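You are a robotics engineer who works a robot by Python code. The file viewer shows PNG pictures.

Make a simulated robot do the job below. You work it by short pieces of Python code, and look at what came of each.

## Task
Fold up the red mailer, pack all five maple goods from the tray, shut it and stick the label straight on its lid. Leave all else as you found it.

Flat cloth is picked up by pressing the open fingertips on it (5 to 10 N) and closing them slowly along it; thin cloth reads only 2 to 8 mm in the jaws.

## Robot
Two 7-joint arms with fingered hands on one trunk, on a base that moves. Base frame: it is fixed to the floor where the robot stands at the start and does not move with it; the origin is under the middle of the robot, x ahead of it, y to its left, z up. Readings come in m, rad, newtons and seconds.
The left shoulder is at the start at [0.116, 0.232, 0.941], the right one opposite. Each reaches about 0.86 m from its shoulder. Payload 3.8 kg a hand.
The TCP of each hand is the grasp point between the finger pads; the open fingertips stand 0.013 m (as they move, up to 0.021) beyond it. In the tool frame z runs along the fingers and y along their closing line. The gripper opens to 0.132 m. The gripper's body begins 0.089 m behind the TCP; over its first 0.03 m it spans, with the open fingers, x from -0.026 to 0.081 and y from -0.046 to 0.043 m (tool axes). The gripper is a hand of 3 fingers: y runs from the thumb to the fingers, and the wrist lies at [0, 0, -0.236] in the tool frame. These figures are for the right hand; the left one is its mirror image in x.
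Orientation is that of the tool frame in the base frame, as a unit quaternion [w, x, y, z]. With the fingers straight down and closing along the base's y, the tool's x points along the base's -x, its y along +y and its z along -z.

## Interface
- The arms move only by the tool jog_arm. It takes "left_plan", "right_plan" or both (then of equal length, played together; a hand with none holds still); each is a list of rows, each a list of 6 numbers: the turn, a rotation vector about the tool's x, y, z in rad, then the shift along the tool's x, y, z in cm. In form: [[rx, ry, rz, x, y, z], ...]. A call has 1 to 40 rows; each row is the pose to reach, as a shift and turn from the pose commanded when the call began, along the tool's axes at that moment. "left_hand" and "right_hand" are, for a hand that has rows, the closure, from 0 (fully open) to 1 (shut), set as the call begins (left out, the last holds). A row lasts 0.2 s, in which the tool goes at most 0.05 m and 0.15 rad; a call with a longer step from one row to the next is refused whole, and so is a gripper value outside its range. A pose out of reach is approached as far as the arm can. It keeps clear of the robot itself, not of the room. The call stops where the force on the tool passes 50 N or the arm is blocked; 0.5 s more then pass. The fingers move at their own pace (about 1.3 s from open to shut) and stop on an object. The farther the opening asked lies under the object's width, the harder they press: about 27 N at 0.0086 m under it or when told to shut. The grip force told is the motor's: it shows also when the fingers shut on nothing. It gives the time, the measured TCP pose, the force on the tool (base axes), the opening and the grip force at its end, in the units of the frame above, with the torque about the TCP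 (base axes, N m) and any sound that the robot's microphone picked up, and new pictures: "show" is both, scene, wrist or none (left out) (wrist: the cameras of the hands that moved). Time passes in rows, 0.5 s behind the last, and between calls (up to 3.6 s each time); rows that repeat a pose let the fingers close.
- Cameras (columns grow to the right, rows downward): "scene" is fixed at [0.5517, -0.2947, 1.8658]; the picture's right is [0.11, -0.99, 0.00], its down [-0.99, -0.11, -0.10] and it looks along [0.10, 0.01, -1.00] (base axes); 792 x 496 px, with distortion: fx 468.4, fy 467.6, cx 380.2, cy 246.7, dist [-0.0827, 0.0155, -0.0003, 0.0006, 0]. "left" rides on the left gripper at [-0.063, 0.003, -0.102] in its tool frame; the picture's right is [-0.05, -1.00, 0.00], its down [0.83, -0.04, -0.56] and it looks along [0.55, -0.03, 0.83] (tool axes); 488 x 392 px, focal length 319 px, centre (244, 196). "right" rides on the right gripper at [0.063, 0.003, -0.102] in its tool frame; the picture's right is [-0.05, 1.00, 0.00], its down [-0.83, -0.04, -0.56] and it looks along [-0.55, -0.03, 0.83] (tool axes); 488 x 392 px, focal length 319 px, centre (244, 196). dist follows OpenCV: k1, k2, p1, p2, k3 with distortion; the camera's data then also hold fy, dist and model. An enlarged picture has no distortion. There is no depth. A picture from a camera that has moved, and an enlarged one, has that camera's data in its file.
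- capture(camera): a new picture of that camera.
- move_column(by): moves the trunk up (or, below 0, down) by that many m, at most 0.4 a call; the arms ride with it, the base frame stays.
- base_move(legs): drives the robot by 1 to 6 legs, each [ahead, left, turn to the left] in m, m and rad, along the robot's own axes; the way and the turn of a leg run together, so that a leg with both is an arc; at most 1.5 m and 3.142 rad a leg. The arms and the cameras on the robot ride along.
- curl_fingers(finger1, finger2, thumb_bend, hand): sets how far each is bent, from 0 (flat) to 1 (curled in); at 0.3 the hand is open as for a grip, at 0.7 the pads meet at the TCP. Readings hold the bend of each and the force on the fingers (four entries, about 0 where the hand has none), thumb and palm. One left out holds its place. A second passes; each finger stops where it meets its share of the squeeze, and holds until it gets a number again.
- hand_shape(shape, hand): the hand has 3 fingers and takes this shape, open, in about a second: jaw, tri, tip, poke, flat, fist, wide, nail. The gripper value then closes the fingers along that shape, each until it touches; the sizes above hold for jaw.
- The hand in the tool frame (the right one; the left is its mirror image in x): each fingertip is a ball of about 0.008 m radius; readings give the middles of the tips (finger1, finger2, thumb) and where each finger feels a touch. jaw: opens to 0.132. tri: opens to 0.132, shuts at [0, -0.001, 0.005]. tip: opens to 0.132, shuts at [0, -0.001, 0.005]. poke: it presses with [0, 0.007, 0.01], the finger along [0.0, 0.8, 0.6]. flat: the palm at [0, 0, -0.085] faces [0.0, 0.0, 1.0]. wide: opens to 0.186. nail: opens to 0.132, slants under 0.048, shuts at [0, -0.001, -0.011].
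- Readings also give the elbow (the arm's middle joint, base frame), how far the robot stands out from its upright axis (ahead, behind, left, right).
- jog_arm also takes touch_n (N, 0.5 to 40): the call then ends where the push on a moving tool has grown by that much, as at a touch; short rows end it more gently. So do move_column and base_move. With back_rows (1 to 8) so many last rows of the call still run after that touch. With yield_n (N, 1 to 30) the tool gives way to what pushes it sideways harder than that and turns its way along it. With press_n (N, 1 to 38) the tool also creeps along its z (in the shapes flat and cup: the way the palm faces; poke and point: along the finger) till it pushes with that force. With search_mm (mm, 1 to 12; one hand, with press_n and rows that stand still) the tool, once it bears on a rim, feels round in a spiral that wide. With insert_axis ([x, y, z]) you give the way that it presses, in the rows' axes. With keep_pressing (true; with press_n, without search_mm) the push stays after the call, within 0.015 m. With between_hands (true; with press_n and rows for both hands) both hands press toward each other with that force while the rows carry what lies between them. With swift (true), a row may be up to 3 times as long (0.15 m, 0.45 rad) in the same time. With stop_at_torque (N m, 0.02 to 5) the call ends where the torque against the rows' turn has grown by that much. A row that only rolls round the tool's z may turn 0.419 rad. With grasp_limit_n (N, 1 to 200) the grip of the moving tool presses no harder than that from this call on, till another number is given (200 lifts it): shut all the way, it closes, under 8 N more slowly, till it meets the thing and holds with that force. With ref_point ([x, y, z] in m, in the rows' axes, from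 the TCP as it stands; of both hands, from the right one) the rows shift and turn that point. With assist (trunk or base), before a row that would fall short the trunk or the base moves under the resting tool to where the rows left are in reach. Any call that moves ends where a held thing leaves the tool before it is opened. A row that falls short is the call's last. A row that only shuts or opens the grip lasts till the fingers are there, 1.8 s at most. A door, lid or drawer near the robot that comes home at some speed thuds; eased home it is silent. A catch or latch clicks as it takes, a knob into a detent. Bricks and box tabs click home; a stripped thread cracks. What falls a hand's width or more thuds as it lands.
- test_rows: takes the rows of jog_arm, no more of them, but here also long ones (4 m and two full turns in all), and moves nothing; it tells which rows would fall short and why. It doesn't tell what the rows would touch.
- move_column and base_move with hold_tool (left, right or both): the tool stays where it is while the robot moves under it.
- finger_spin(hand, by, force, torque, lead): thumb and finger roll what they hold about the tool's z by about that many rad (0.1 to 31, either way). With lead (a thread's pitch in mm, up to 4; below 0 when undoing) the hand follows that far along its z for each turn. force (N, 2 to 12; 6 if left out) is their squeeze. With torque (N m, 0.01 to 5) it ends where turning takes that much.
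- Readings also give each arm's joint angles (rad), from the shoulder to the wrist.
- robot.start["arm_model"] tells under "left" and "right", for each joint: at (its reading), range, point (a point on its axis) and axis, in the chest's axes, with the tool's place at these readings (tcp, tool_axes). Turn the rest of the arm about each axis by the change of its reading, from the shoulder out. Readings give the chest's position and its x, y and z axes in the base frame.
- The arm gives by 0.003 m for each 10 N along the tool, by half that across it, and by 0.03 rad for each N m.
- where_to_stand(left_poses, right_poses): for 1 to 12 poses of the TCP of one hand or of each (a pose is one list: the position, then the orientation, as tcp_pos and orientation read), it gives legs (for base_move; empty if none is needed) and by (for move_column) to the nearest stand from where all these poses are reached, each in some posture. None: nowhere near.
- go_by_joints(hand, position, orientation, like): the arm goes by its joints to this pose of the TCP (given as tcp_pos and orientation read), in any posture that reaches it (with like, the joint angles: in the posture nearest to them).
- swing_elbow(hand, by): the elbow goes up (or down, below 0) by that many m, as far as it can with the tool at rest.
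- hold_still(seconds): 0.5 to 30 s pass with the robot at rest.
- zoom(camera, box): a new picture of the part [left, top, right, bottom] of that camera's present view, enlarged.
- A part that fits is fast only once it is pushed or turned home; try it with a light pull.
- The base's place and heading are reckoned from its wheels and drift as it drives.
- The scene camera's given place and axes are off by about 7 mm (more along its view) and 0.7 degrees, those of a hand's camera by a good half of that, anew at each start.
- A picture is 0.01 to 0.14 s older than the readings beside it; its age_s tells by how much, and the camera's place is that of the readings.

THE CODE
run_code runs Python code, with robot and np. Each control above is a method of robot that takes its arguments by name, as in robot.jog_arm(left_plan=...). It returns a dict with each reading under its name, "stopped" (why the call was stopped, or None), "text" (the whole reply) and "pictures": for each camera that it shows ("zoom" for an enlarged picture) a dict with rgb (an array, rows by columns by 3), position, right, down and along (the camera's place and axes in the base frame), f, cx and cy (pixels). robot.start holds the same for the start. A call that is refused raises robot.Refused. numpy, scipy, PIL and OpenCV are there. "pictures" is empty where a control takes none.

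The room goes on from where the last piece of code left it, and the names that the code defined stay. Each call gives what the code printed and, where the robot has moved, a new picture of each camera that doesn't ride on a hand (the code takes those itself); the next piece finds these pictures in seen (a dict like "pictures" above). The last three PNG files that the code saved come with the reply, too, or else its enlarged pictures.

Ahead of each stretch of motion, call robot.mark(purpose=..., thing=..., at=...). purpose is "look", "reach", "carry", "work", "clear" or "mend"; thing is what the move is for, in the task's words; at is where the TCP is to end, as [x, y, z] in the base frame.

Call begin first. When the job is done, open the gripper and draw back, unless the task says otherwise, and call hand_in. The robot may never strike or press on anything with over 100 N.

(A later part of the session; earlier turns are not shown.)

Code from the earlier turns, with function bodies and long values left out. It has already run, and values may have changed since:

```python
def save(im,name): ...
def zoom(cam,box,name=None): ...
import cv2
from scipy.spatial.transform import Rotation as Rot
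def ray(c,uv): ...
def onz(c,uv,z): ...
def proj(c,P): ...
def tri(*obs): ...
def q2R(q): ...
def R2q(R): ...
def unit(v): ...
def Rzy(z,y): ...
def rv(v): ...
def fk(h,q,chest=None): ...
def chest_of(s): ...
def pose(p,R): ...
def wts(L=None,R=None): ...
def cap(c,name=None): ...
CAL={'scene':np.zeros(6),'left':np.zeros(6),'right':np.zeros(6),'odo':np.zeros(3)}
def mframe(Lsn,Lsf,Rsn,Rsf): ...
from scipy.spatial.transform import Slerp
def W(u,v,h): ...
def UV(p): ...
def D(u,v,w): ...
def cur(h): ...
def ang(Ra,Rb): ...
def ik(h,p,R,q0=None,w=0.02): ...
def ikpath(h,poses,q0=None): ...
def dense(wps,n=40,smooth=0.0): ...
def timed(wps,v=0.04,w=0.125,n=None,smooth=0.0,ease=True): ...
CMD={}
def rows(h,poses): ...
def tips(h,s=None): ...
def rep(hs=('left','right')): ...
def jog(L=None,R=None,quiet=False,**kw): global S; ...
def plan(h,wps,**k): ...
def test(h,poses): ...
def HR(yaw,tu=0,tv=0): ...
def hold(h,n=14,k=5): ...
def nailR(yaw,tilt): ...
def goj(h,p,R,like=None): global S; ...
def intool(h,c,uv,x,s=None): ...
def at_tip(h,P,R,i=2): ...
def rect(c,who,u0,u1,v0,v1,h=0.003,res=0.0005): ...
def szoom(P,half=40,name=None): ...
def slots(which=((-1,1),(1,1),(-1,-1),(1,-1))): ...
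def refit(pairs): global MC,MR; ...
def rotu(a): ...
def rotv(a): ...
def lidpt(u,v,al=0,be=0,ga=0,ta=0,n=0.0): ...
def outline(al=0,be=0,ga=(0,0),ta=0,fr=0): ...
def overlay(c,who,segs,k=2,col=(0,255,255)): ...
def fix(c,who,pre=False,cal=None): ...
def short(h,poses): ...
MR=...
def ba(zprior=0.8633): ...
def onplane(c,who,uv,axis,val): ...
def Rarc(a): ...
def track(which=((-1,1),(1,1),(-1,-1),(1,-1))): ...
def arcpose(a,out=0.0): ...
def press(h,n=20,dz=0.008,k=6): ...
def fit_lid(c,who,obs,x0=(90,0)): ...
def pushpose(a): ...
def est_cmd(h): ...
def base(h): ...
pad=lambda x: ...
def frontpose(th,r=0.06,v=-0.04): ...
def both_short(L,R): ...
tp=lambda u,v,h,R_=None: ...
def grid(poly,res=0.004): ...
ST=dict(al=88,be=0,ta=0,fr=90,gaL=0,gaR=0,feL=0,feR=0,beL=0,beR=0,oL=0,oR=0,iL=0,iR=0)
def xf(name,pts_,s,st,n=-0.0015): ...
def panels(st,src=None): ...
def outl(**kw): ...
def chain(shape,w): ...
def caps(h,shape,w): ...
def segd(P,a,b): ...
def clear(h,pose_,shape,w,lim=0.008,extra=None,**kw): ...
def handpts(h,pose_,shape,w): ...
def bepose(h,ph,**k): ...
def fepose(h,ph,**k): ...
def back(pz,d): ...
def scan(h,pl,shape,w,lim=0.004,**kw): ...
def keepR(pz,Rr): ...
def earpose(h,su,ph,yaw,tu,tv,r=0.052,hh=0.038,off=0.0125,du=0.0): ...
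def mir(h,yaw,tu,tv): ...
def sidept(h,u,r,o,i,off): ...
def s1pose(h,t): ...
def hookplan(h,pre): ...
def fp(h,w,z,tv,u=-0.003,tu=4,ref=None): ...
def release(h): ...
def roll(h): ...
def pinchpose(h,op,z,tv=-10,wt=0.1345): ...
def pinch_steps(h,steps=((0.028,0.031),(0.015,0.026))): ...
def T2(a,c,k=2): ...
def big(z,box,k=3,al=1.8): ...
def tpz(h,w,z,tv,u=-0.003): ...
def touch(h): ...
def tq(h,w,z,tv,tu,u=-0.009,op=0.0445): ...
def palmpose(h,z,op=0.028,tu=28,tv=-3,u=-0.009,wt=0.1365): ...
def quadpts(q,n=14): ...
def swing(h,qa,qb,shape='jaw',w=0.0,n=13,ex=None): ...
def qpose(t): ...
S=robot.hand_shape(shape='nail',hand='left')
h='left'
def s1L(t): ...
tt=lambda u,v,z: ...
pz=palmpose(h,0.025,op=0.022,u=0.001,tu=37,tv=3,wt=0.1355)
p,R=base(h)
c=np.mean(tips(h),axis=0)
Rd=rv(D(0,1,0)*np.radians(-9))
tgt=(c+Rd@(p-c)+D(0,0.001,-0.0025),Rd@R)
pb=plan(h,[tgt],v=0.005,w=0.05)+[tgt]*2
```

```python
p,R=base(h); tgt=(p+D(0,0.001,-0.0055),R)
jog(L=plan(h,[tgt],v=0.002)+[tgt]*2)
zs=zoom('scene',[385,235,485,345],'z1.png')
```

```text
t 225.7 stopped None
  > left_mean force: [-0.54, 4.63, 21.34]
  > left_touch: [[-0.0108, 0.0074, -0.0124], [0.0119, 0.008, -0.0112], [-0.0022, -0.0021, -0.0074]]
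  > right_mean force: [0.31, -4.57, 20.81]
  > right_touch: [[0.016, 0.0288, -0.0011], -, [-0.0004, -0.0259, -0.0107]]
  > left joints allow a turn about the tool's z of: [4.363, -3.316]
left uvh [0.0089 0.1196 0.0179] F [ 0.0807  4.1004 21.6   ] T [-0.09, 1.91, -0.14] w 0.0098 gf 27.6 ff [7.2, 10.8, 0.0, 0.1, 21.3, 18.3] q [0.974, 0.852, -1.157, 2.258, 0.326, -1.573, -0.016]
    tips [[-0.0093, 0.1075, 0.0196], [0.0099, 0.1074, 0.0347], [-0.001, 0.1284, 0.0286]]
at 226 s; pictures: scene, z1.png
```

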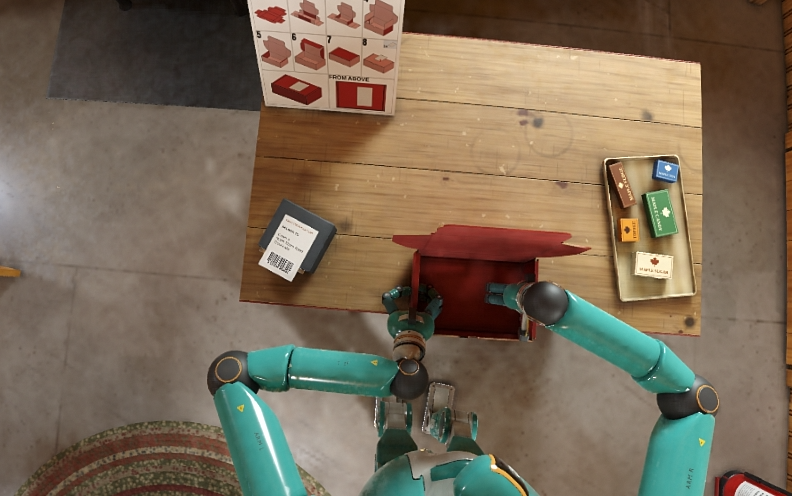

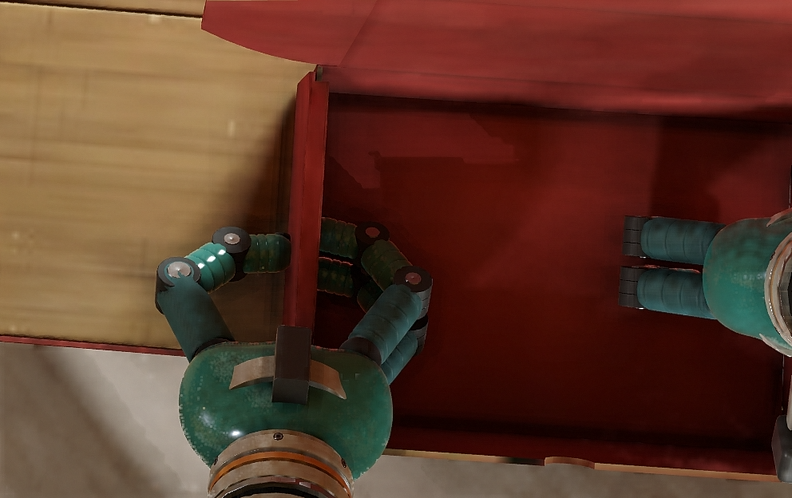

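```python
p,R=base(h)
jog(L=[(p,R)]*5,left_hand=1.0,grasp_limit_n=6)
zs=zoom('scene',[385,235,485,345],'z1.png')
```

```text
t 226.8 stopped None
  > left_mean force: [-0.63, 3.85, 20.17]
  > left_touch: [-, [0.0123, 0.0061, -0.0116], [-0.0022, -0.0016, -0.0115]]
  > right_mean force: [-0.04, -4.93, 18.8]
  > right_touch: [[0.0165, 0.0304, -0.0011], -, [0.0, -0.0255, -0.0113]]
  > left joints allow a turn about the tool's z of: [4.363, -3.316]
left uvh [0.0088 0.1196 0.0179] F [-0.6803  2.7326 19.8   ] T [-0.16, 1.74, -0.24] w 0.0108 gf 6.0 ff [0.0, 4.0, 0.0, 0.0, 4.7, 18.4] q [0.972, 0.852, -1.157, 2.26, 0.319, -1.569, -0.012]
    tips [[-0.0087, 0.1048, 0.0184], [0.0097, 0.1076, 0.0348], [-0.0006, 0.1289, 0.0279]]
at 227 s; pictures: scene, z1.png
```

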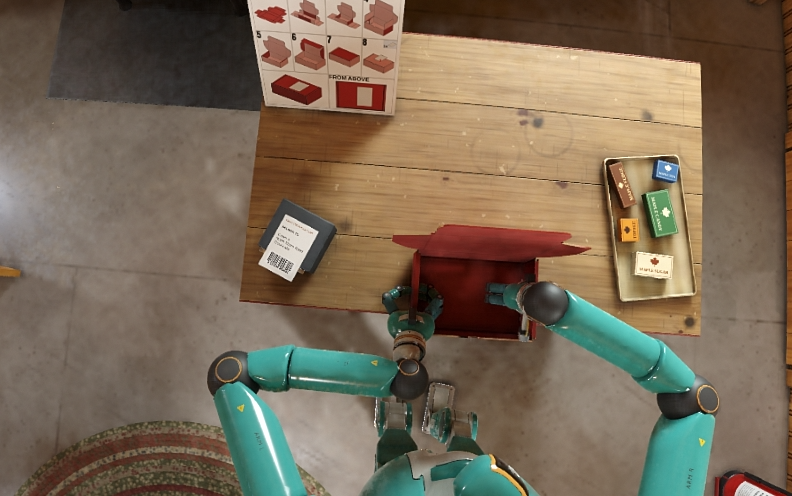

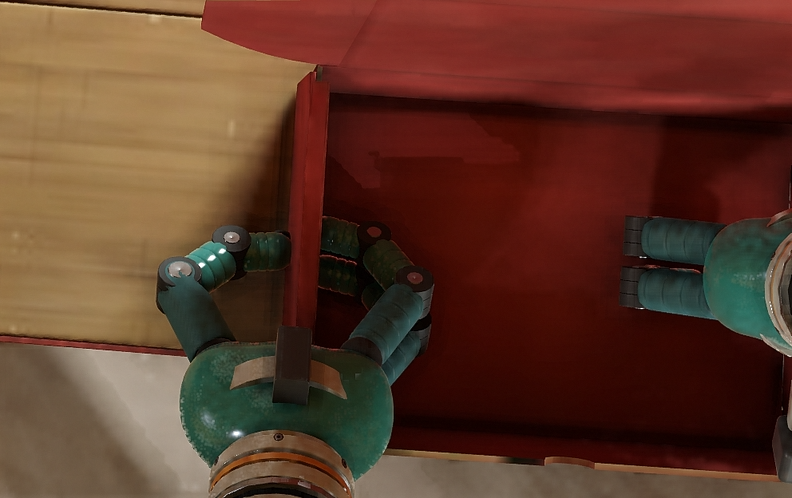

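```python
pc,Rc=cur(h); R1=mir(h,0,40,4)
print(np.degrees(MR.T@Rot.from_matrix(Rc@mir(h,0,46,3).T).as_rotvec()))
t1=(W(0.017,0.1195,0.0185),R1)
pb=plan(h,[(pc+D(0.001,0,0.001),Slerp([0,1],Rot.from_matrix([Rc,R1]))(0.4).as_matrix()),t1],v=0.006,w=0.05)
print(len(pb),short(h,pb),UV(t1[0]+R1@[0,0,-0.085]),UV(t1[0]+R1@[-0.063,0,-0.102]))
robot.mark(purpose='mend',thing='left inner wall of the mailer (press its tabs into the slots)',at=t1[0].tolist())
jog(L=pb)
if not S['stopped']:
    p,R=base(h); jog(L=[(p-[0,0,0.002*min(i,3)],R) for i in range(1,7)],press_n=26,insert_axis=[float(x) for x in R.T@np.array([0,0,-1.])],keep_pressing=True)
zs=zoom('scene',[385,235,485,345],'z1.png')
```

```text
[-0.5506  2.3482 -0.5888]
4 False [-0.0376  0.124   0.0835] [-0.0968  0.1237  0.0561]
t 228.1 stopped None
  > left_touch: [-, [0.0124, 0.0073, -0.0113], [-0.0002, -0.0027, -0.0123]]
  > right_touch: [[0.0154, 0.0308, -0.0003], -, -]
  > left joints allow a turn about the tool's z of: [4.189, -3.665]
left uvh [0.0154 0.1195 0.0191] F [-3.2043  2.2433 -2.5   ] T [0.0, -0.06, -0.03] w 0.0102 gf 6.4 ff [0.0, 2.1, 0.1, 0.1, 4.1, 0.0] q [0.995, 0.857, -1.121, 2.225, 0.426, -1.553, -0.044]
    tips [[-0.002, 0.1048, 0.0208], [0.0173, 0.1075, 0.0359], [0.0078, 0.1309, 0.0282]]
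t 229.5 stopped None
  > left_mean force: [-3.33, 5.14, 27.0]
  > left_touch: [-, [0.0117, 0.0061, -0.0109], [-0.0021, -0.0041, -0.0097]]
  > right_mean force: [5.74, -2.49, 21.5]
  > right_touch: [[0.0153, 0.0302, -0.0025], -, [-0.0002, -0.0267, -0.0121]]
  > left joints allow a turn about the tool's z of: [4.189, -3.491]
left uvh [0.0162 0.1195 0.0135] F [-4.2534  5.6929 24.8   ] T [-0.07, 1.2, -0.13] w 0.0103 gf 5.7 ff [0.0, 2.7, 0.0, 0.0, 6.6, 20.4] q [0.99, 0.855, -1.115, 2.204, 0.449, -1.529, -0.056]
    tips [[-0.0012, 0.1048, 0.0157], [0.0185, 0.1076, 0.0304], [0.0089, 0.1309, 0.0227]]
at 230 s; pictures: scene, z1.png
```

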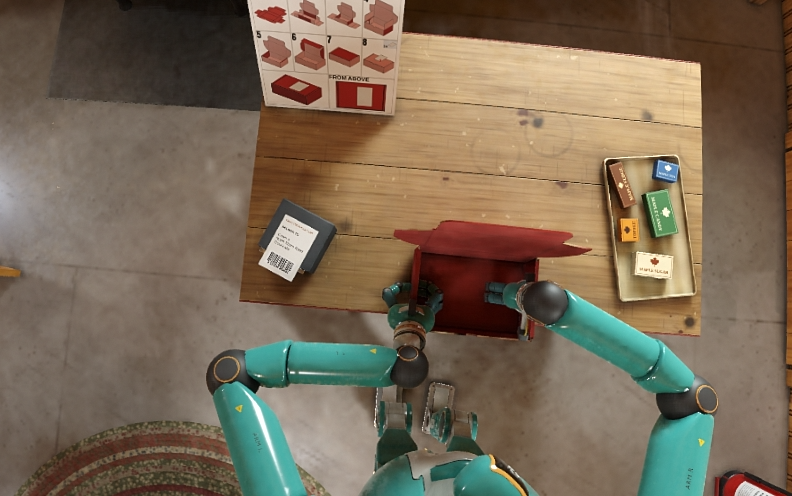

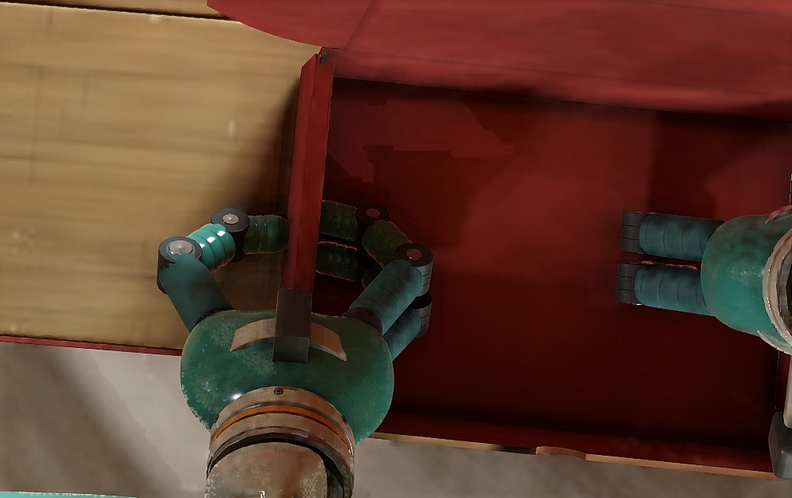

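```python
p,R=base(h)
jog(L=[(p,R)]*6,left_hand=1.0,grasp_limit_n=200,press_n=26,insert_axis=[float(x) for x in R.T@np.array([0,0,-1.])],keep_pressing=True)
zs=zoom('scene',[385,235,485,345],'z1.png')
```

```text
t 230.9 stopped None
  > left_mean force: [-4.29, 5.45, 25.49]
  > left_touch: [[-0.0098, 0.0067, -0.0119], [0.013, 0.0073, -0.0105], [-0.0049, -0.0029, -0.0066]]
  > right_mean force: [4.71, -2.55, 19.78]
  > right_touch: [[0.0158, 0.0303, -0.0014], -, [0.0004, -0.0269, -0.0112]]
  > left joints allow a turn about the tool's z of: [4.189, -3.491]
left uvh [0.0159 0.1189 0.0127] F [-2.7989  4.6278 25.2   ] T [0.06, 1.36, -0.21] w 0.0074 gf 27.3 ff [6.9, 12.4, 0.0, 0.0, 23.0, 20.4] q [0.988, 0.857, -1.117, 2.206, 0.447, -1.531, -0.058]
    tips [[-0.0018, 0.1075, 0.0157], [0.0176, 0.1078, 0.03], [0.0086, 0.1303, 0.0219]]
at 231 s; pictures: scene, z1.png
```

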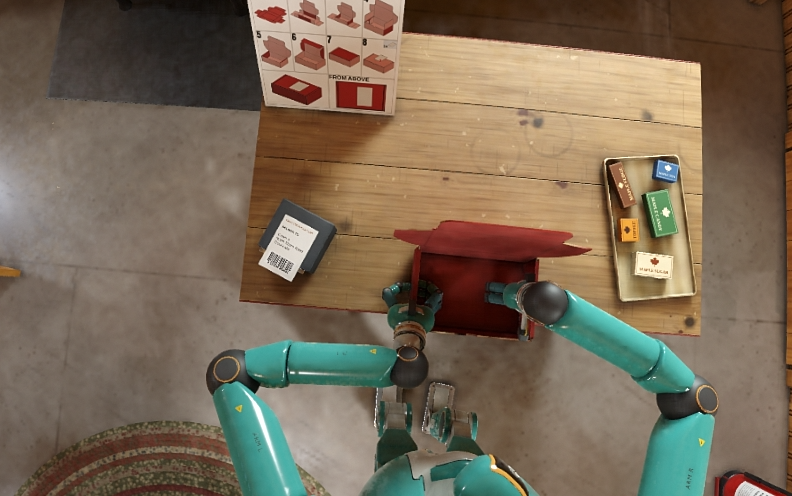

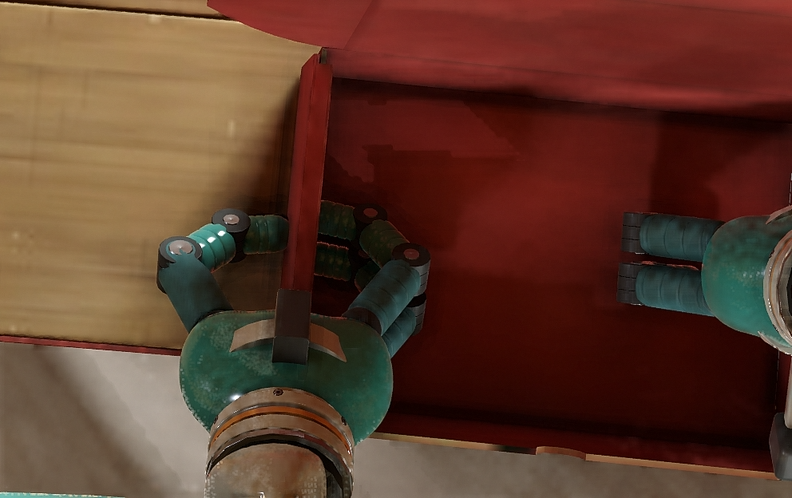

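```python
p,R=base('right')
look=(W(-0.005,-0.075,0.115),HR(85,3,18))
pa=plan('right',[(p+D(-0.004,-0.002,0.03),R),(p+D(-0.008,-0.002,0.095),HR(10,4,-3)),look],v=0.04,smooth=0.015)
LH=handpts('left',cur('left'),'nail',0.008)
print(len(pa),short('right',pa)); scan('right',pa,'nail',0.05,lim=0.006,extra={'lh':LH},oL=90,iL=180)
```

```text
15 False
 row 0 {'beR': (0.0026, 'thd'), 'outerR': (-0.0001, 'thd')}
 row 1 {'beR': (0.004, 'thd'), 'outerR': (0.0007, 'thd')}
at 231 s; pictures: scene
```

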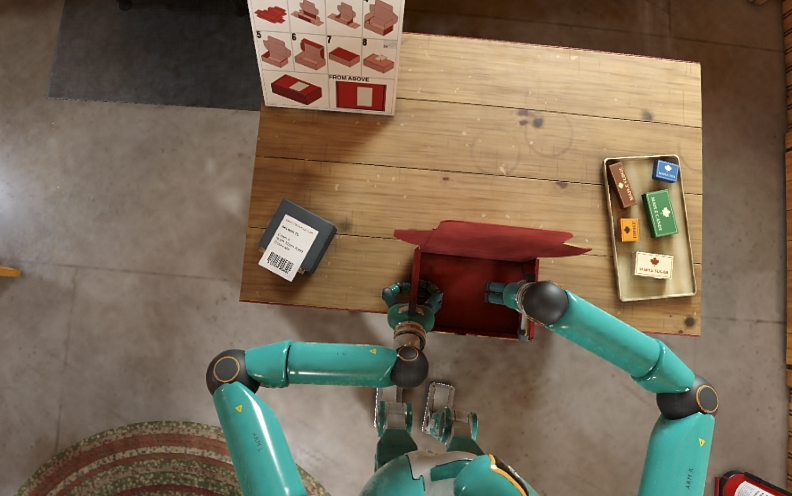

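```python
pa=plan('right',[(p+D(-0.002,-0.004,0.012),R),(p+D(-0.008,-0.005,0.095),HR(10,4,-3)),look],v=0.04,w=0.135,smooth=0.01)
robot.mark(purpose='clear',thing='mailer base',at=look[0].tolist())
jog(R=pa); rep(('left',))
cr=cap('right','r.png')
px=proj(fix(cr,'right'),np.array([W(0.07,0.117,0.003),W(-0.07,0.117,0.003)])); print(px)
```

```text
t 234.2 stopped None
  > left_touch: [[-0.0103, 0.0062, -0.0115], [0.0134, 0.0071, -0.0105], [-0.004, -0.0023, -0.0064]]
  > right joints allow a turn about the tool's z of: [4.887, -1.047]
right uvh [-0.0069 -0.0739  0.1118] F [-0.404  -0.0823 -0.4   ] T [0.0, -0.04, -0.02] w 0.0505 gf 0.1 ff [0.0, 0.0, 0.1, 0.1, 0.0, 0.1] q [1.3, 0.846, -0.915, 1.824, 1.525, -1.503, -1.925]
    tips [[-0.0414, -0.0848, 0.1173], [-0.0384, -0.0625, 0.1246], [0.0266, -0.0794, 0.1221]]
t 234.2 stopped None
  > left_touch: [[-0.0103, 0.0062, -0.0115], [0.0134, 0.0071, -0.0105], [-0.004, -0.0023, -0.0064]]
  > right joints allow a turn about the tool's z of: [4.887, -1.047]
left uvh [0.0162 0.1186 0.0127] F [-4.2446  5.8927 27.5   ] T [0.11, 1.34, -0.23] w 0.007 gf 27.1 ff [7.4, 12.9, 0.0, 0.0, 24.0, 20.1] q [0.988, 0.855, -1.117, 2.204, 0.447, -1.529, -0.059]
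    tips [[-0.0015, 0.1071, 0.0157], [0.0179, 0.1074, 0.03], [0.0089, 0.13, 0.0219]]
[[194.4166 237.7438]
 [328.7817 228.677 ]]
at 234 s; pictures: scene, r.png
```

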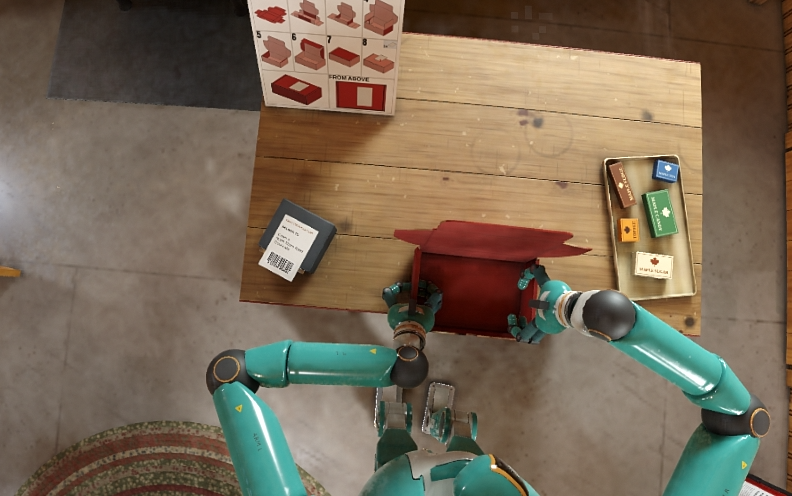

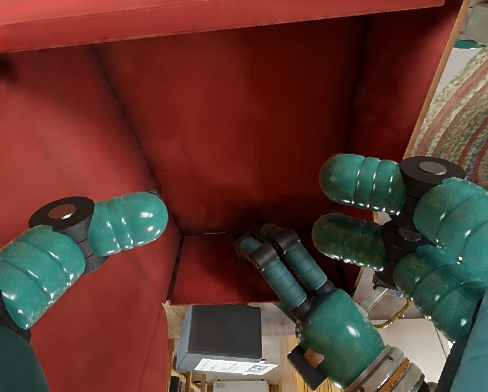

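```python
zA=zoom('right',[175,205,255,269]); im=zA['rgb'].astype(float); save(cv2.resize(np.clip((im[::-1,::-1]/255)**0.5*380,0,255),None,fx=2,fy=2,interpolation=cv2.INTER_CUBIC),'z1.png')
zB=zoom('right',[160,195,340,340]); im=zB['rgb'].astype(float); save(cv2.resize(np.clip((im[::-1,::-1]/255)**0.6*320,0,255),None,fx=2,fy=2,interpolation=cv2.INTER_CUBIC),'z2.png')
zC=zoom('right',[150,270,210,318]); im=zC['rgb'].astype(float); save(cv2.resize(np.clip((im[::-1,::-1]/255)**0.6*320,0,255),None,fx=2,fy=2,interpolation=cv2.INTER_CUBIC),'z3.png')
```

```text
at 234 s; pictures: z1.png, z2.png, z3.png
```

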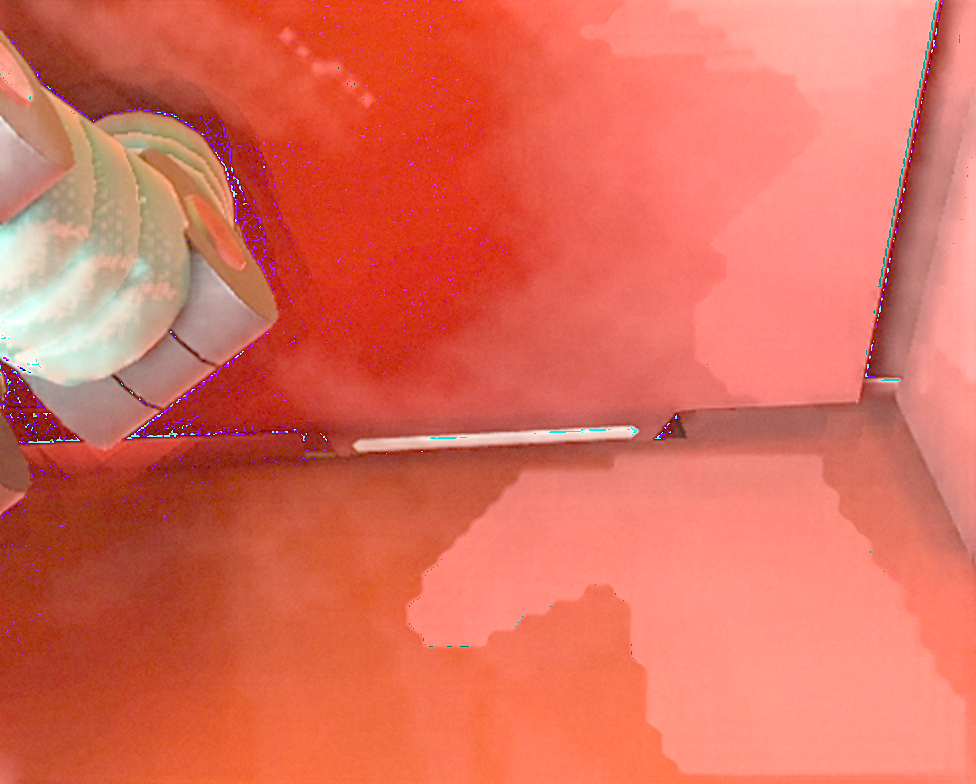

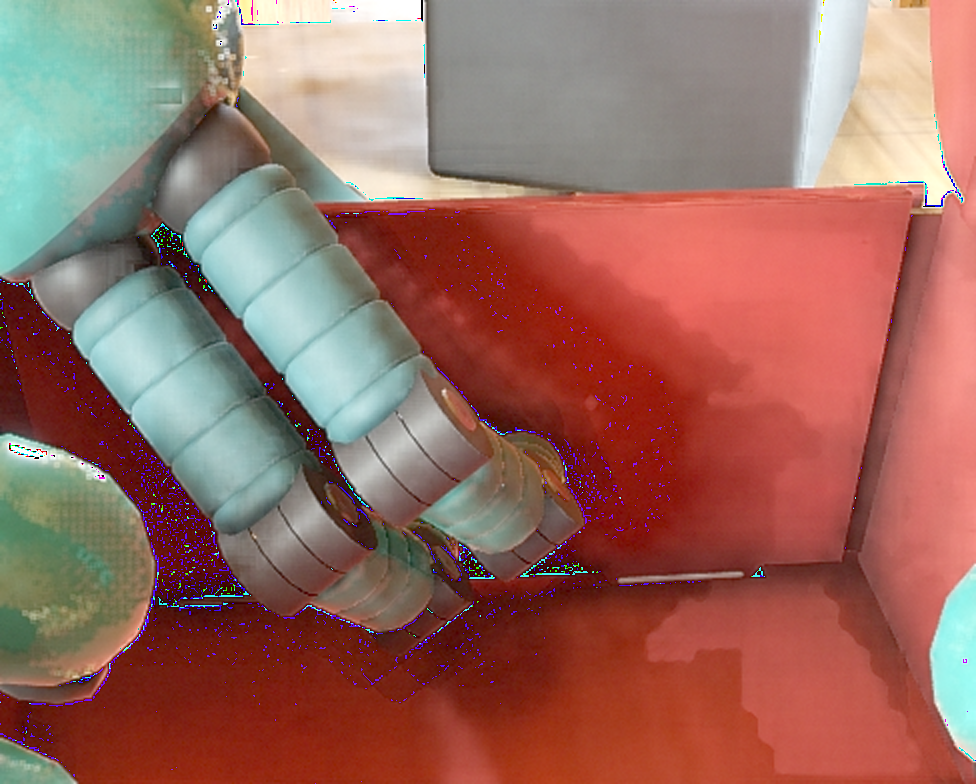

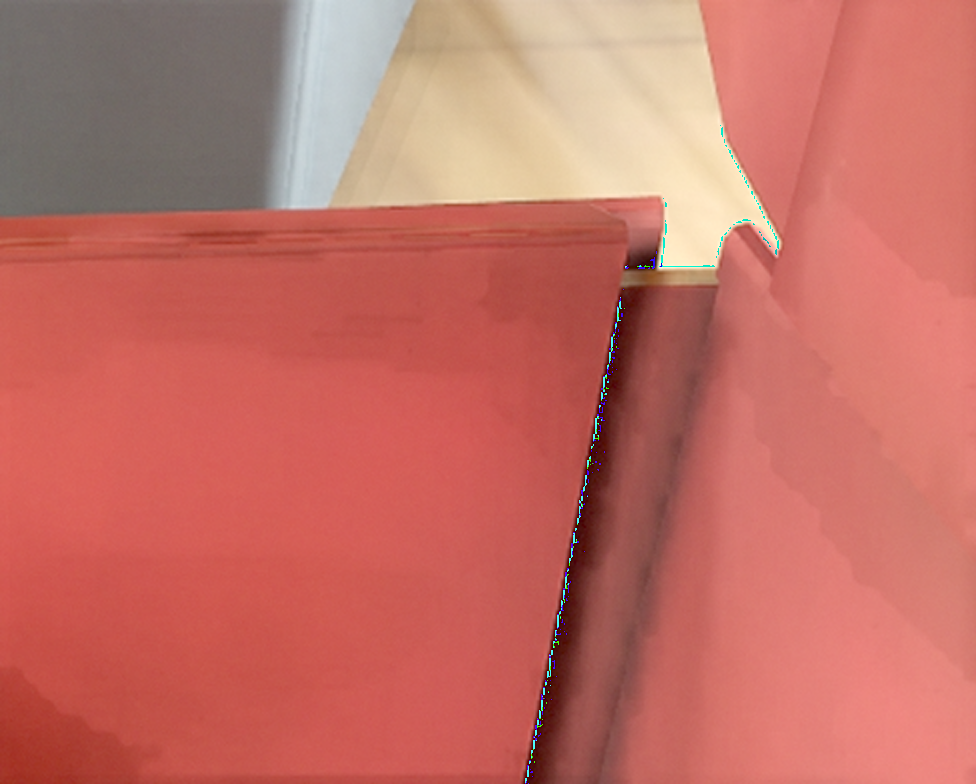

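```python
h='left'; pc,Rc=cur(h); c=np.mean([tips(h)[:2].mean(0),tips(h)[2]],axis=0)
R1=rv([0,0,np.radians(-1)])@mir(h,0,42,-8); p1=c+R1@Rc.T@(pc-c)+D(0,0,0.003)
print(UV(c),UV(p1),UV(p1+R1@[0,0,-0.113]),UV(pc+Rc@[0,0,-0.113]))
pb=plan(h,[(pc+D(0,0,0.002),Rc),(p1,R1)],v=0.006,w=0.06); print(len(pb),short(h,pb))
robot.mark(purpose='mend',thing='left inner wall of the mailer (press its tabs into the slots)',at=p1.tolist())
jog(L=pb,left_hand=1.0,grasp_limit_n=12)
if not S['stopped']:
    p,R=base(h); jog(L=[(p-[0,0,0.002*min(i,3)],R) for i in range(1,7)],press_n=26,insert_axis=[float(x) for x in R.T@np.array([0,0,-1.])],keep_pressing=True)
def bright(z,name,g=0.6,k=300,flip=False):
    im=z['rgb'].astype(float); im=im[::-1,::-1] if flip else im
    save(np.clip(cv2.resize((im/255)**g*k,None,fx=1.6,fy=1.6,interpolation=cv2.INTER_LINEAR),0,255),name)
bright(zoom('right',[175,205,255,269]),'z1.png',flip=True)
```

```text
[0.0085 0.1187 0.0224] [0.0167 0.1205 0.0163] [-0.0587  0.11    0.0998] [-0.0544  0.1254  0.1007]
6 False
t 235.9 stopped None
  > left_touch: [[-0.0124, 0.0076, -0.0099], [0.0099, 0.0054, -0.0093], [0.001, -0.0027, -0.011]]
  > left joints allow a turn about the tool's z of: [4.189, -3.491]
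  > heard: click, click
left uvh [0.0145 0.1238 0.0182] F [-1.1079  6.6553 15.7   ] T [-0.78, 1.16, -0.7] w 0.0073 gf 12.2 ff [5.1, 5.5, 0.0, 0.1, 8.0, 17.2] q [1.031, 0.773, -1.182, 2.196, 0.36, -1.721, -0.052]
    tips [[-0.0019, 0.1093, 0.0168], [0.0158, 0.1104, 0.0339], [0.0053, 0.1321, 0.0288]]
t 237.2 stopped None
  > left_mean force: [-0.29, 6.94, 27.15]
  > left_touch: [[-0.0137, 0.0078, -0.0116], [0.01, 0.0059, -0.0086], [0.0012, -0.0034, -0.0103]]
  > right_mean force: [0.07, 0.14, -0.73]
  > left joints allow a turn about the tool's z of: [4.189, -3.491]
left uvh [0.0147 0.1214 0.0168] F [-1.0947  6.955  25.4   ] T [-0.82, 1.77, -0.62] w 0.0075 gf 12.0 ff [4.2, 5.6, 0.0, 0.1, 9.1, 24.8] q [1.03, 0.775, -1.173, 2.189, 0.379, -1.71, -0.059]
    tips [[-0.0017, 0.1069, 0.0157], [0.0162, 0.1081, 0.0325], [0.0057, 0.1298, 0.0275]]
at 237 s; pictures: scene, z1.png
```

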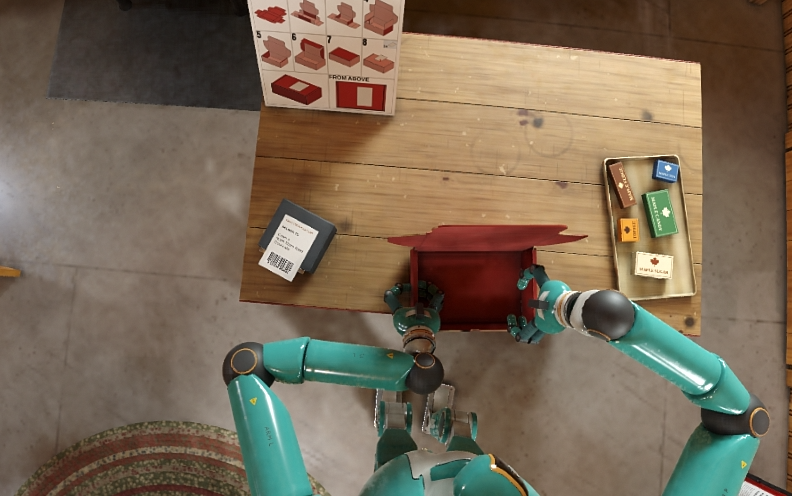

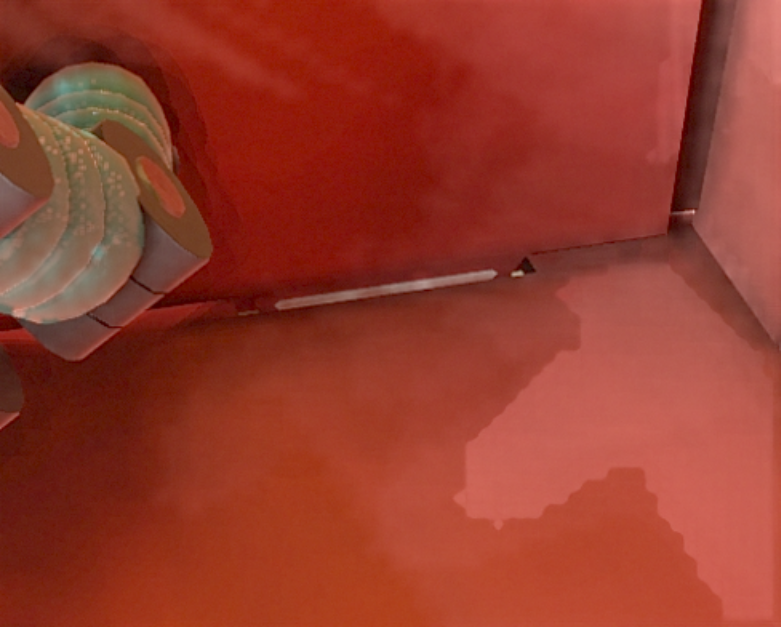

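```python
ST.update(oL=90,iL=180,feL=90,beL=90,al=88,fr=88)
zT=zoom('scene',[590,150,710,305],'z1.png'); print(zT['rgb'].shape)
zK=zoom('scene',[245,0,410,120],'z2.png')
_,_,P=fk('right',S['right_joint angles'],chest_of(S)); print(P.round(3))
for h_ in ('left','right'): print(S[h_+'_joint angles'])
```

```text
(498, 792, 3)
[[ 0.127 -0.666  1.177]
 [ 0.148 -0.731  1.189]
 [ 0.225 -0.786  1.171]
 [ 0.424 -0.892  1.136]
 [ 0.487 -0.817  1.153]
 [ 0.563 -0.635  1.196]
 [ 0.565 -0.619  1.144]]
[1.03, 0.775, -1.173, 2.189, 0.379, -1.71, -0.059]
[1.3, 0.845, -0.915, 1.826, 1.524, -1.503, -1.922]
at 237 s; pictures: z1.png, z2.png
```

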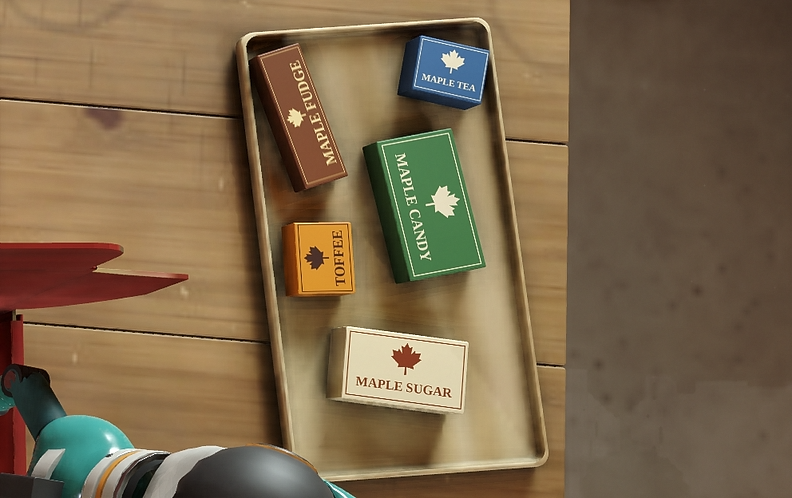

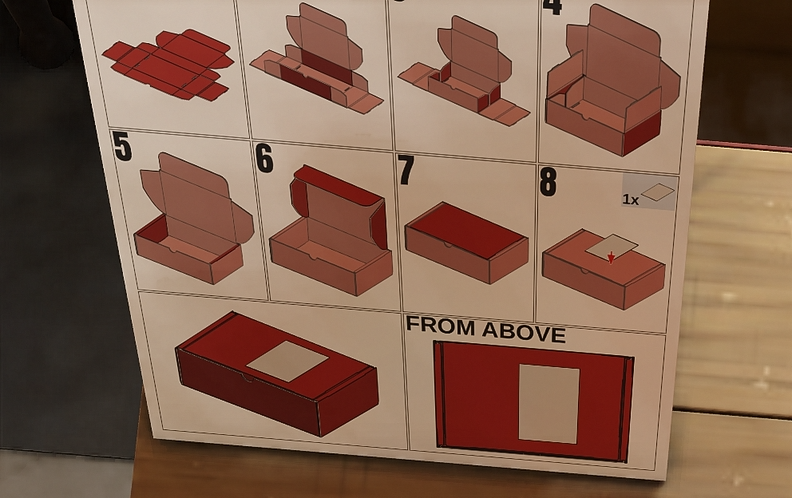

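```python
c=fix(zT,'scene'); GC={'sugar':([(347,326),(469,342),(463,413),(340,399)],0.884),'candy':([(378,143),(451,128),(485,266),(411,280)],0.885),'toffee':([(294,223),(351,222),(356,293),(299,296)],0.883),'fudge':([(258,57),(298,43),(348,176),(307,190)],0.882),'tea':([(421,35),(489,49),(481,105),(411,90)],0.886)}
def boxfit(P):
    P=np.array(P); e1=(P[1]-P[0]+P[2]-P[3])/2; e2=(P[3]-P[0]+P[2]-P[1])/2
    if np.linalg.norm(e1)<np.linalg.norm(e2): e1,e2=e2,e1
    a1=np.arctan2(e1[1],e1[0]); a2=np.arctan2(e2[1],e2[0])+np.pi/2; w1,w2=np.linalg.norm(e1),np.linalg.norm(e2)
    a=np.angle(w1*np.exp(2j*a1)+w2*np.exp(2j*a2))/2
    return dict(c=P.mean(0),L=w1,Wd=w2,a=np.degrees(a))
G={k:boxfit([onz(c,px,z) for px in pts_]) for k,(pts_,z) in GC.items()}
for k,g in G.items(): print(k,g['c'].round(4),round(g['L'],4),round(g['Wd'],4),round(g['a'],1))
TR=[onz(c,px,0.878) for px in ((235,35),(488,17),(550,466),(286,483))]; print(np.round(TR,3))
# side faces give the heights
for k,top,bot in (('sugar',(340,399),(327,397)),('candy',(411,280),(395,282)),('toffee',(299,296),(285,296)),('fudge',(307,190),(295,191)),('tea',(411,90),(398,95))):
    P=onz(c,top,GC[k][1]); o,d=ray(c,bot); t=((P-o)[:2]@d[:2])/(d[:2]@d[:2]); print(k,'foot z',round((o+t*d)[2],4))
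print(CAL)
```

```text
sugar [ 0.679  -0.8866  0.884 ] 0.0845 0.0501 88.9
candy [ 0.7965 -0.8983  0.885 ] 0.0983 0.0529 17.0
toffee [ 0.7504 -0.828   0.883 ] 0.0504 0.0398 7.8
fudge [ 0.8494 -0.8071  0.882 ] 0.0996 0.0307 24.2
tea [ 0.8932 -0.9063  0.886 ] 0.049 0.0408 84.1
[[ 0.904 -0.758  0.878]
 [ 0.937 -0.936  0.878]
 [ 0.625 -0.993  0.878]
 [ 0.593 -0.813  0.878]]
sugar foot z 0.8682
candy foot z 0.8668
toffee foot z 0.8653
fudge foot z 0.8676
tea foot z 0.871
{'scene': array([ 0.002 , -0.0031, -0.0055,  0.003 ,  0.0044, -0.0005]), 'left': array([ 0.0042, -0.0022, -0.0005, -0.0005, -0.0014,  0.0019]), 'right': array([ 0.0024, -0.0067,  0.0047,  0.0021, -0.0013, -0.0022]), 'odo': array([ 0.0026, -0.0008,  0.0008]), 'odo2': array([-0.0029,  0.0002, -0.0004])}
at 237 s; pictures: none, as the robot has not moved
```

```python
def WR(yaw,lx=0,ly=0):
    """world-frame hand orientation: tool y from +y by yaw; fingers lean toward +x,+y"""
    R=rv([0,0,np.radians(yaw)])@Rzy([0,0,-1],[0,1,0]); z=unit([np.tan(np.radians(lx)),np.tan(np.radians(ly)),-1]); a=np.cross([0,0,-1],z); s=np.linalg.norm(a)
    return R if s<1e-9 else rv(a/s*np.arctan2(s,-z[2]))@R
GP={'sugar':(G['sugar']['c']*[1,1,0]+[0,0,0.879],WR(88.9)),'candy':(G['candy']['c']*[1,1,0]+[0,0,0.879],WR(17)),'fudge':(np.array([0.831,-0.815,0.879]),WR(24)),'toffee':(np.array([0.75,-0.828,0.879]),WR(97.8)),'tea':(np.array([0.893,-0.915,0.882]),WR(84,6))}
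for d in (0.135,0.16):
    print('drive',d)
    for k,(p,R) in GP.items():
        q,e,a,el=ik('right',p-[d,0,0],R); print('  ',k,q.round(2),e,a)
r=robot.where_to_stand(right_poses=[[*map(float,p),*R2q(R)] for p,R in GP.values()]); print(r['text'])
r=robot.where_to_stand(right_poses=[[*map(float,p),*R2q(R)] for p,R in list(GP.values())[:4]]); print(r['text'])
```

```text
drive 0.135
   sugar [ 1.02  1.43 -1.03  1.79  1.53 -1.36 -2.53] 0.0 0.0
   candy [ 1.2   1.11 -1.06  1.2   1.49 -1.47 -1.55] 0.0 0.0
   fudge [ 1.31  0.92 -1.11  1.1   1.45 -1.49 -1.57] 0.0 0.0
   toffee [ 1.2   1.17 -1.12  1.56  1.49 -1.44 -2.66] 0.0 0.0
   tea [ 1.4   0.86 -1.24  0.62  1.57 -1.32 -3.  ] 0.0052 0.02
drive 0.16
   sugar [ 0.98  1.5  -1.03  1.89  1.53 -1.33 -2.5 ] 0.0 0.0
   candy [ 1.15  1.19 -1.04  1.34  1.5  -1.45 -1.49] 0.0 0.0
   fudge [ 1.26  1.   -1.1   1.27  1.46 -1.49 -1.49] 0.0 0.0
   toffee [ 1.16  1.24 -1.1   1.68  1.49 -1.43 -2.6 ] 0.0 0.0
   tea [ 1.31  0.94 -1.1   0.8   1.48 -1.37 -2.93] 0.0 0.0
legs: [[0.15, -0.15, 0.0]]
by: -0.1
legs: [[0.075, -0.075, 0.0], [0.0, 0.0, 0.262]]
by: -0.1
at 237 s; pictures: scene
```

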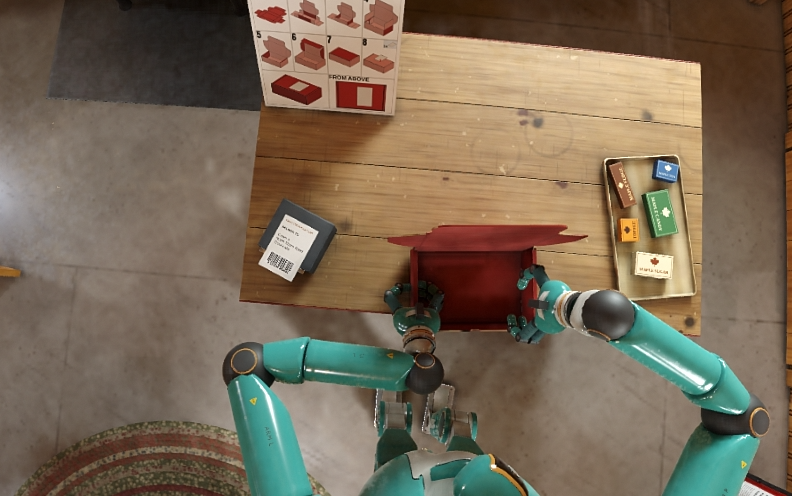

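```python
zs=zoom('scene',[380,215,600,350]); bright(zs,'z1.png',g=0.7,k=290)
```

```text
at 237 s; pictures: z1.png
```

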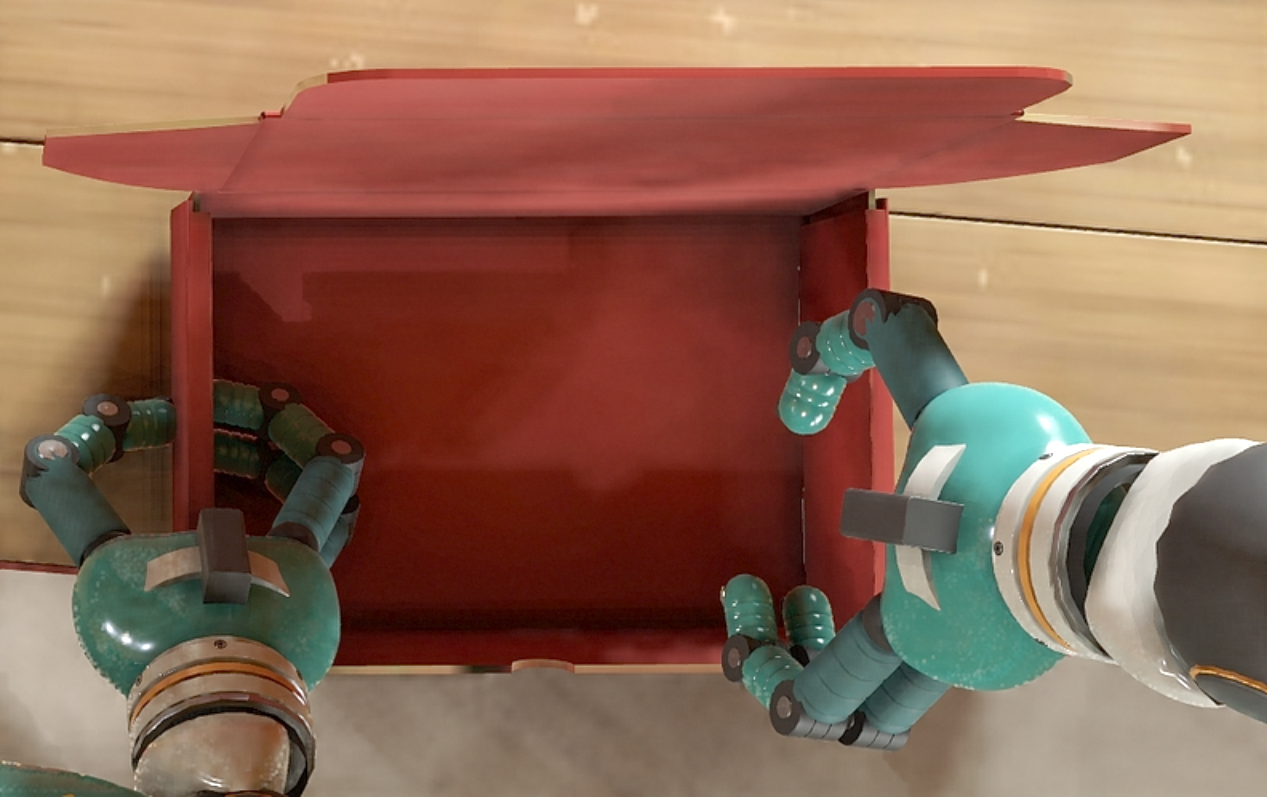

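```python
pp=lambda px,z:onplane(zs,'scene',(px[0]/1.6,px[1]/1.6),2,z)[:2]
refit([((0.0805,0.1228),pp((190,200),0.077)),((0.0805,-0.1228),pp((884,199),0.077)),((-0.083,0),pp((543,668),0.073))])
h='left'; pc,Rc=cur(h); c=np.mean([tips(h)[:2].mean(0),tips(h)[2]],axis=0)
Rd=rv(D(0,1,0)*np.radians(6)); t1=(c+Rd@(pc-c)+[0,0,0.0005],Rd@Rc)
pb=plan(h,[t1],v=0.006,w=0.06); print(len(pb),short(h,pb))
robot.mark(purpose='carry',thing='red mailer (slide it back onto the table)',at=(t1[0]+[0.14,0,0]).tolist())
jog(L=pb,left_hand=1.0,grasp_limit_n=16)
```

```text
shift [0.0121 0.0012] turn 3.9151411601517525 res 0.0009369226495584415
MC [ 0.5853 -0.4893  0.864 ] yaw 6.439795919940787
3 False
t 238.2 stopped None
  > left_touch: [[-0.0136, 0.0074, -0.0091], [0.0086, 0.0066, -0.0075], [0.0021, -0.0025, -0.0109]]
  > left joints allow a turn about the tool's z of: [4.189, -3.665]
left uvh [0.0084 0.1208 0.013 ] F [ 0.4071 -0.851   3.9   ] T [-0.14, 0.05, -0.05] w 0.0068 gf 16.6 ff [5.5, 8.1, 0.0, 0.0, 11.8, 1.5] q [1.042, 0.764, -1.14, 2.164, 0.468, -1.731, -0.079]
    tips [[-0.0088, 0.1072, 0.0129], [0.0103, 0.1072, 0.0284], [0.0014, 0.1291, 0.0237]]
at 238 s; pictures: scene
```

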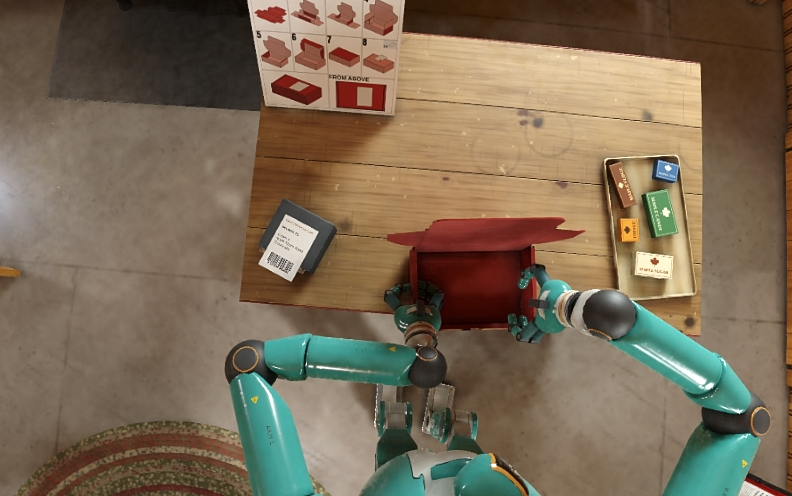

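```python
o0=S['robot x, y, heading']; pl0=cur('left')
S=robot.base_move(legs=[[0.14,0,0]]); CMD.clear(); rep(); print(S['robot x, y, heading'],o0,S['chest position'])
zs=zoom('scene',[370,150,610,300]); bright(zs,'z1.png',g=0.7,k=290)
```

```text
t 239.9 stopped None
  > left_touch: [[-0.0141, 0.0075, -0.009], [0.0092, 0.0056, -0.0073], [0.0015, -0.0033, -0.0097]]
left uvh [0.1421 0.1071 0.0126] F [-1.3239  0.7532  5.2   ] T [-0.12, 0.15, -0.01] w 0.0069 gf 15.7 ff [5.4, 7.7, 0.1, 0.0, 13.7, 2.2] q [1.042, 0.761, -1.143, 2.164, 0.468, -1.74, -0.075]
    tips [[0.125, 0.0934, 0.0125], [0.1441, 0.0935, 0.028], [0.1351, 0.1154, 0.0233]]
right uvh [ 0.1137 -0.0887  0.1114] F [-0.0112 -0.0994 -0.4   ] T [0.0, 0.01, 0.01] w 0.0505 gf 0.2 ff [0.0, 0.0, 0.0, 0.0, 0.0, 0.0] q [1.302, 0.846, -0.915, 1.826, 1.524, -1.503, -1.92]
    tips [[0.0786, -0.0972, 0.1168], [0.0831, -0.0751, 0.1242], [0.1468, -0.0965, 0.1218]]
[0.2582, -0.4925, -0.004] [0.1231, -0.4895, -0.011] [0.2469, -0.4929, 1.1803]
at 240 s; pictures: scene, z1.png
```

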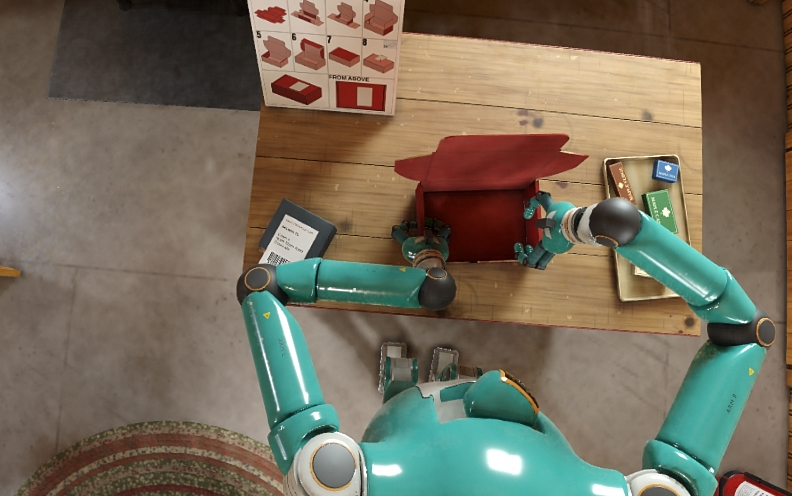

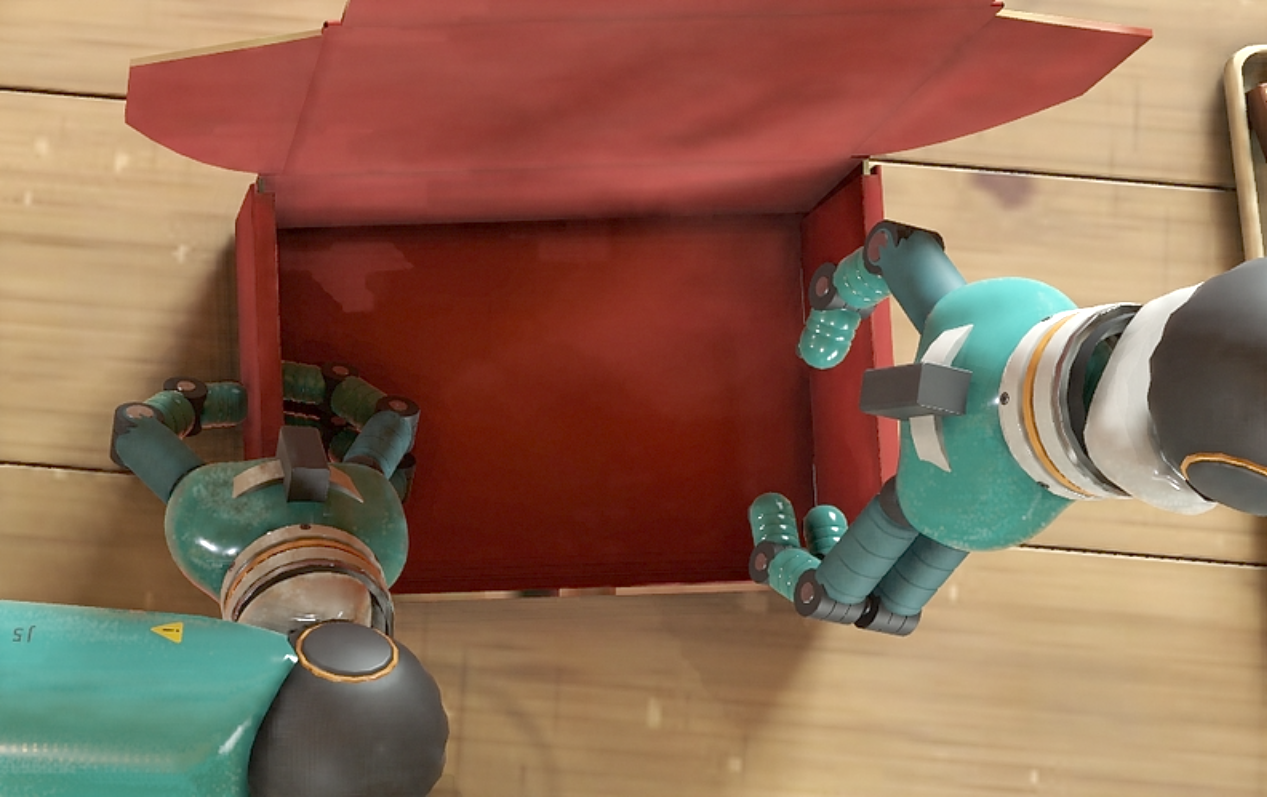

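```python
c=fix(zs,'scene'); T=tips('right')
for t,px in zip(T,((771,516),(826,528),(824,345))):
    P=onz(c,(px[0]/1.6,px[1]/1.6),t[2]); print((proj(c,t)[0]*1.6).round(1),px,(t-P).round(4))
T=tips('left'); print((proj(c,T)*1.6).round(1))
zh=zoom('scene',[505,180,569,276]); c2=fix(zh,'scene'); im=np.ascontiguousarray(zh['rgb'])
for t in tips('right'):
    q=proj(c2,t)[0]; r=0.0085*c2['f']/((t-c2['position'])@c2['along']); cv2.circle(im,(int(q[0]),int(q[1])),int(r),(255,255,0),1)
save(cv2.resize(im,None,fx=1.6,fy=1.6),'z1.png')
```

```text
[827.3 517.2] (771, 516) [ 0.0019 -0.0209  0.    ]
[773.5 503.1] (826, 528) [0.007 0.02  0.   ]
[823.9 333.7] (824, 345) [0.0043 0.0004 0.    ]
[[285.7 430.6]
 [288.8 379.4]
 [234.9 402.8]]
at 240 s; pictures: z1.png
```

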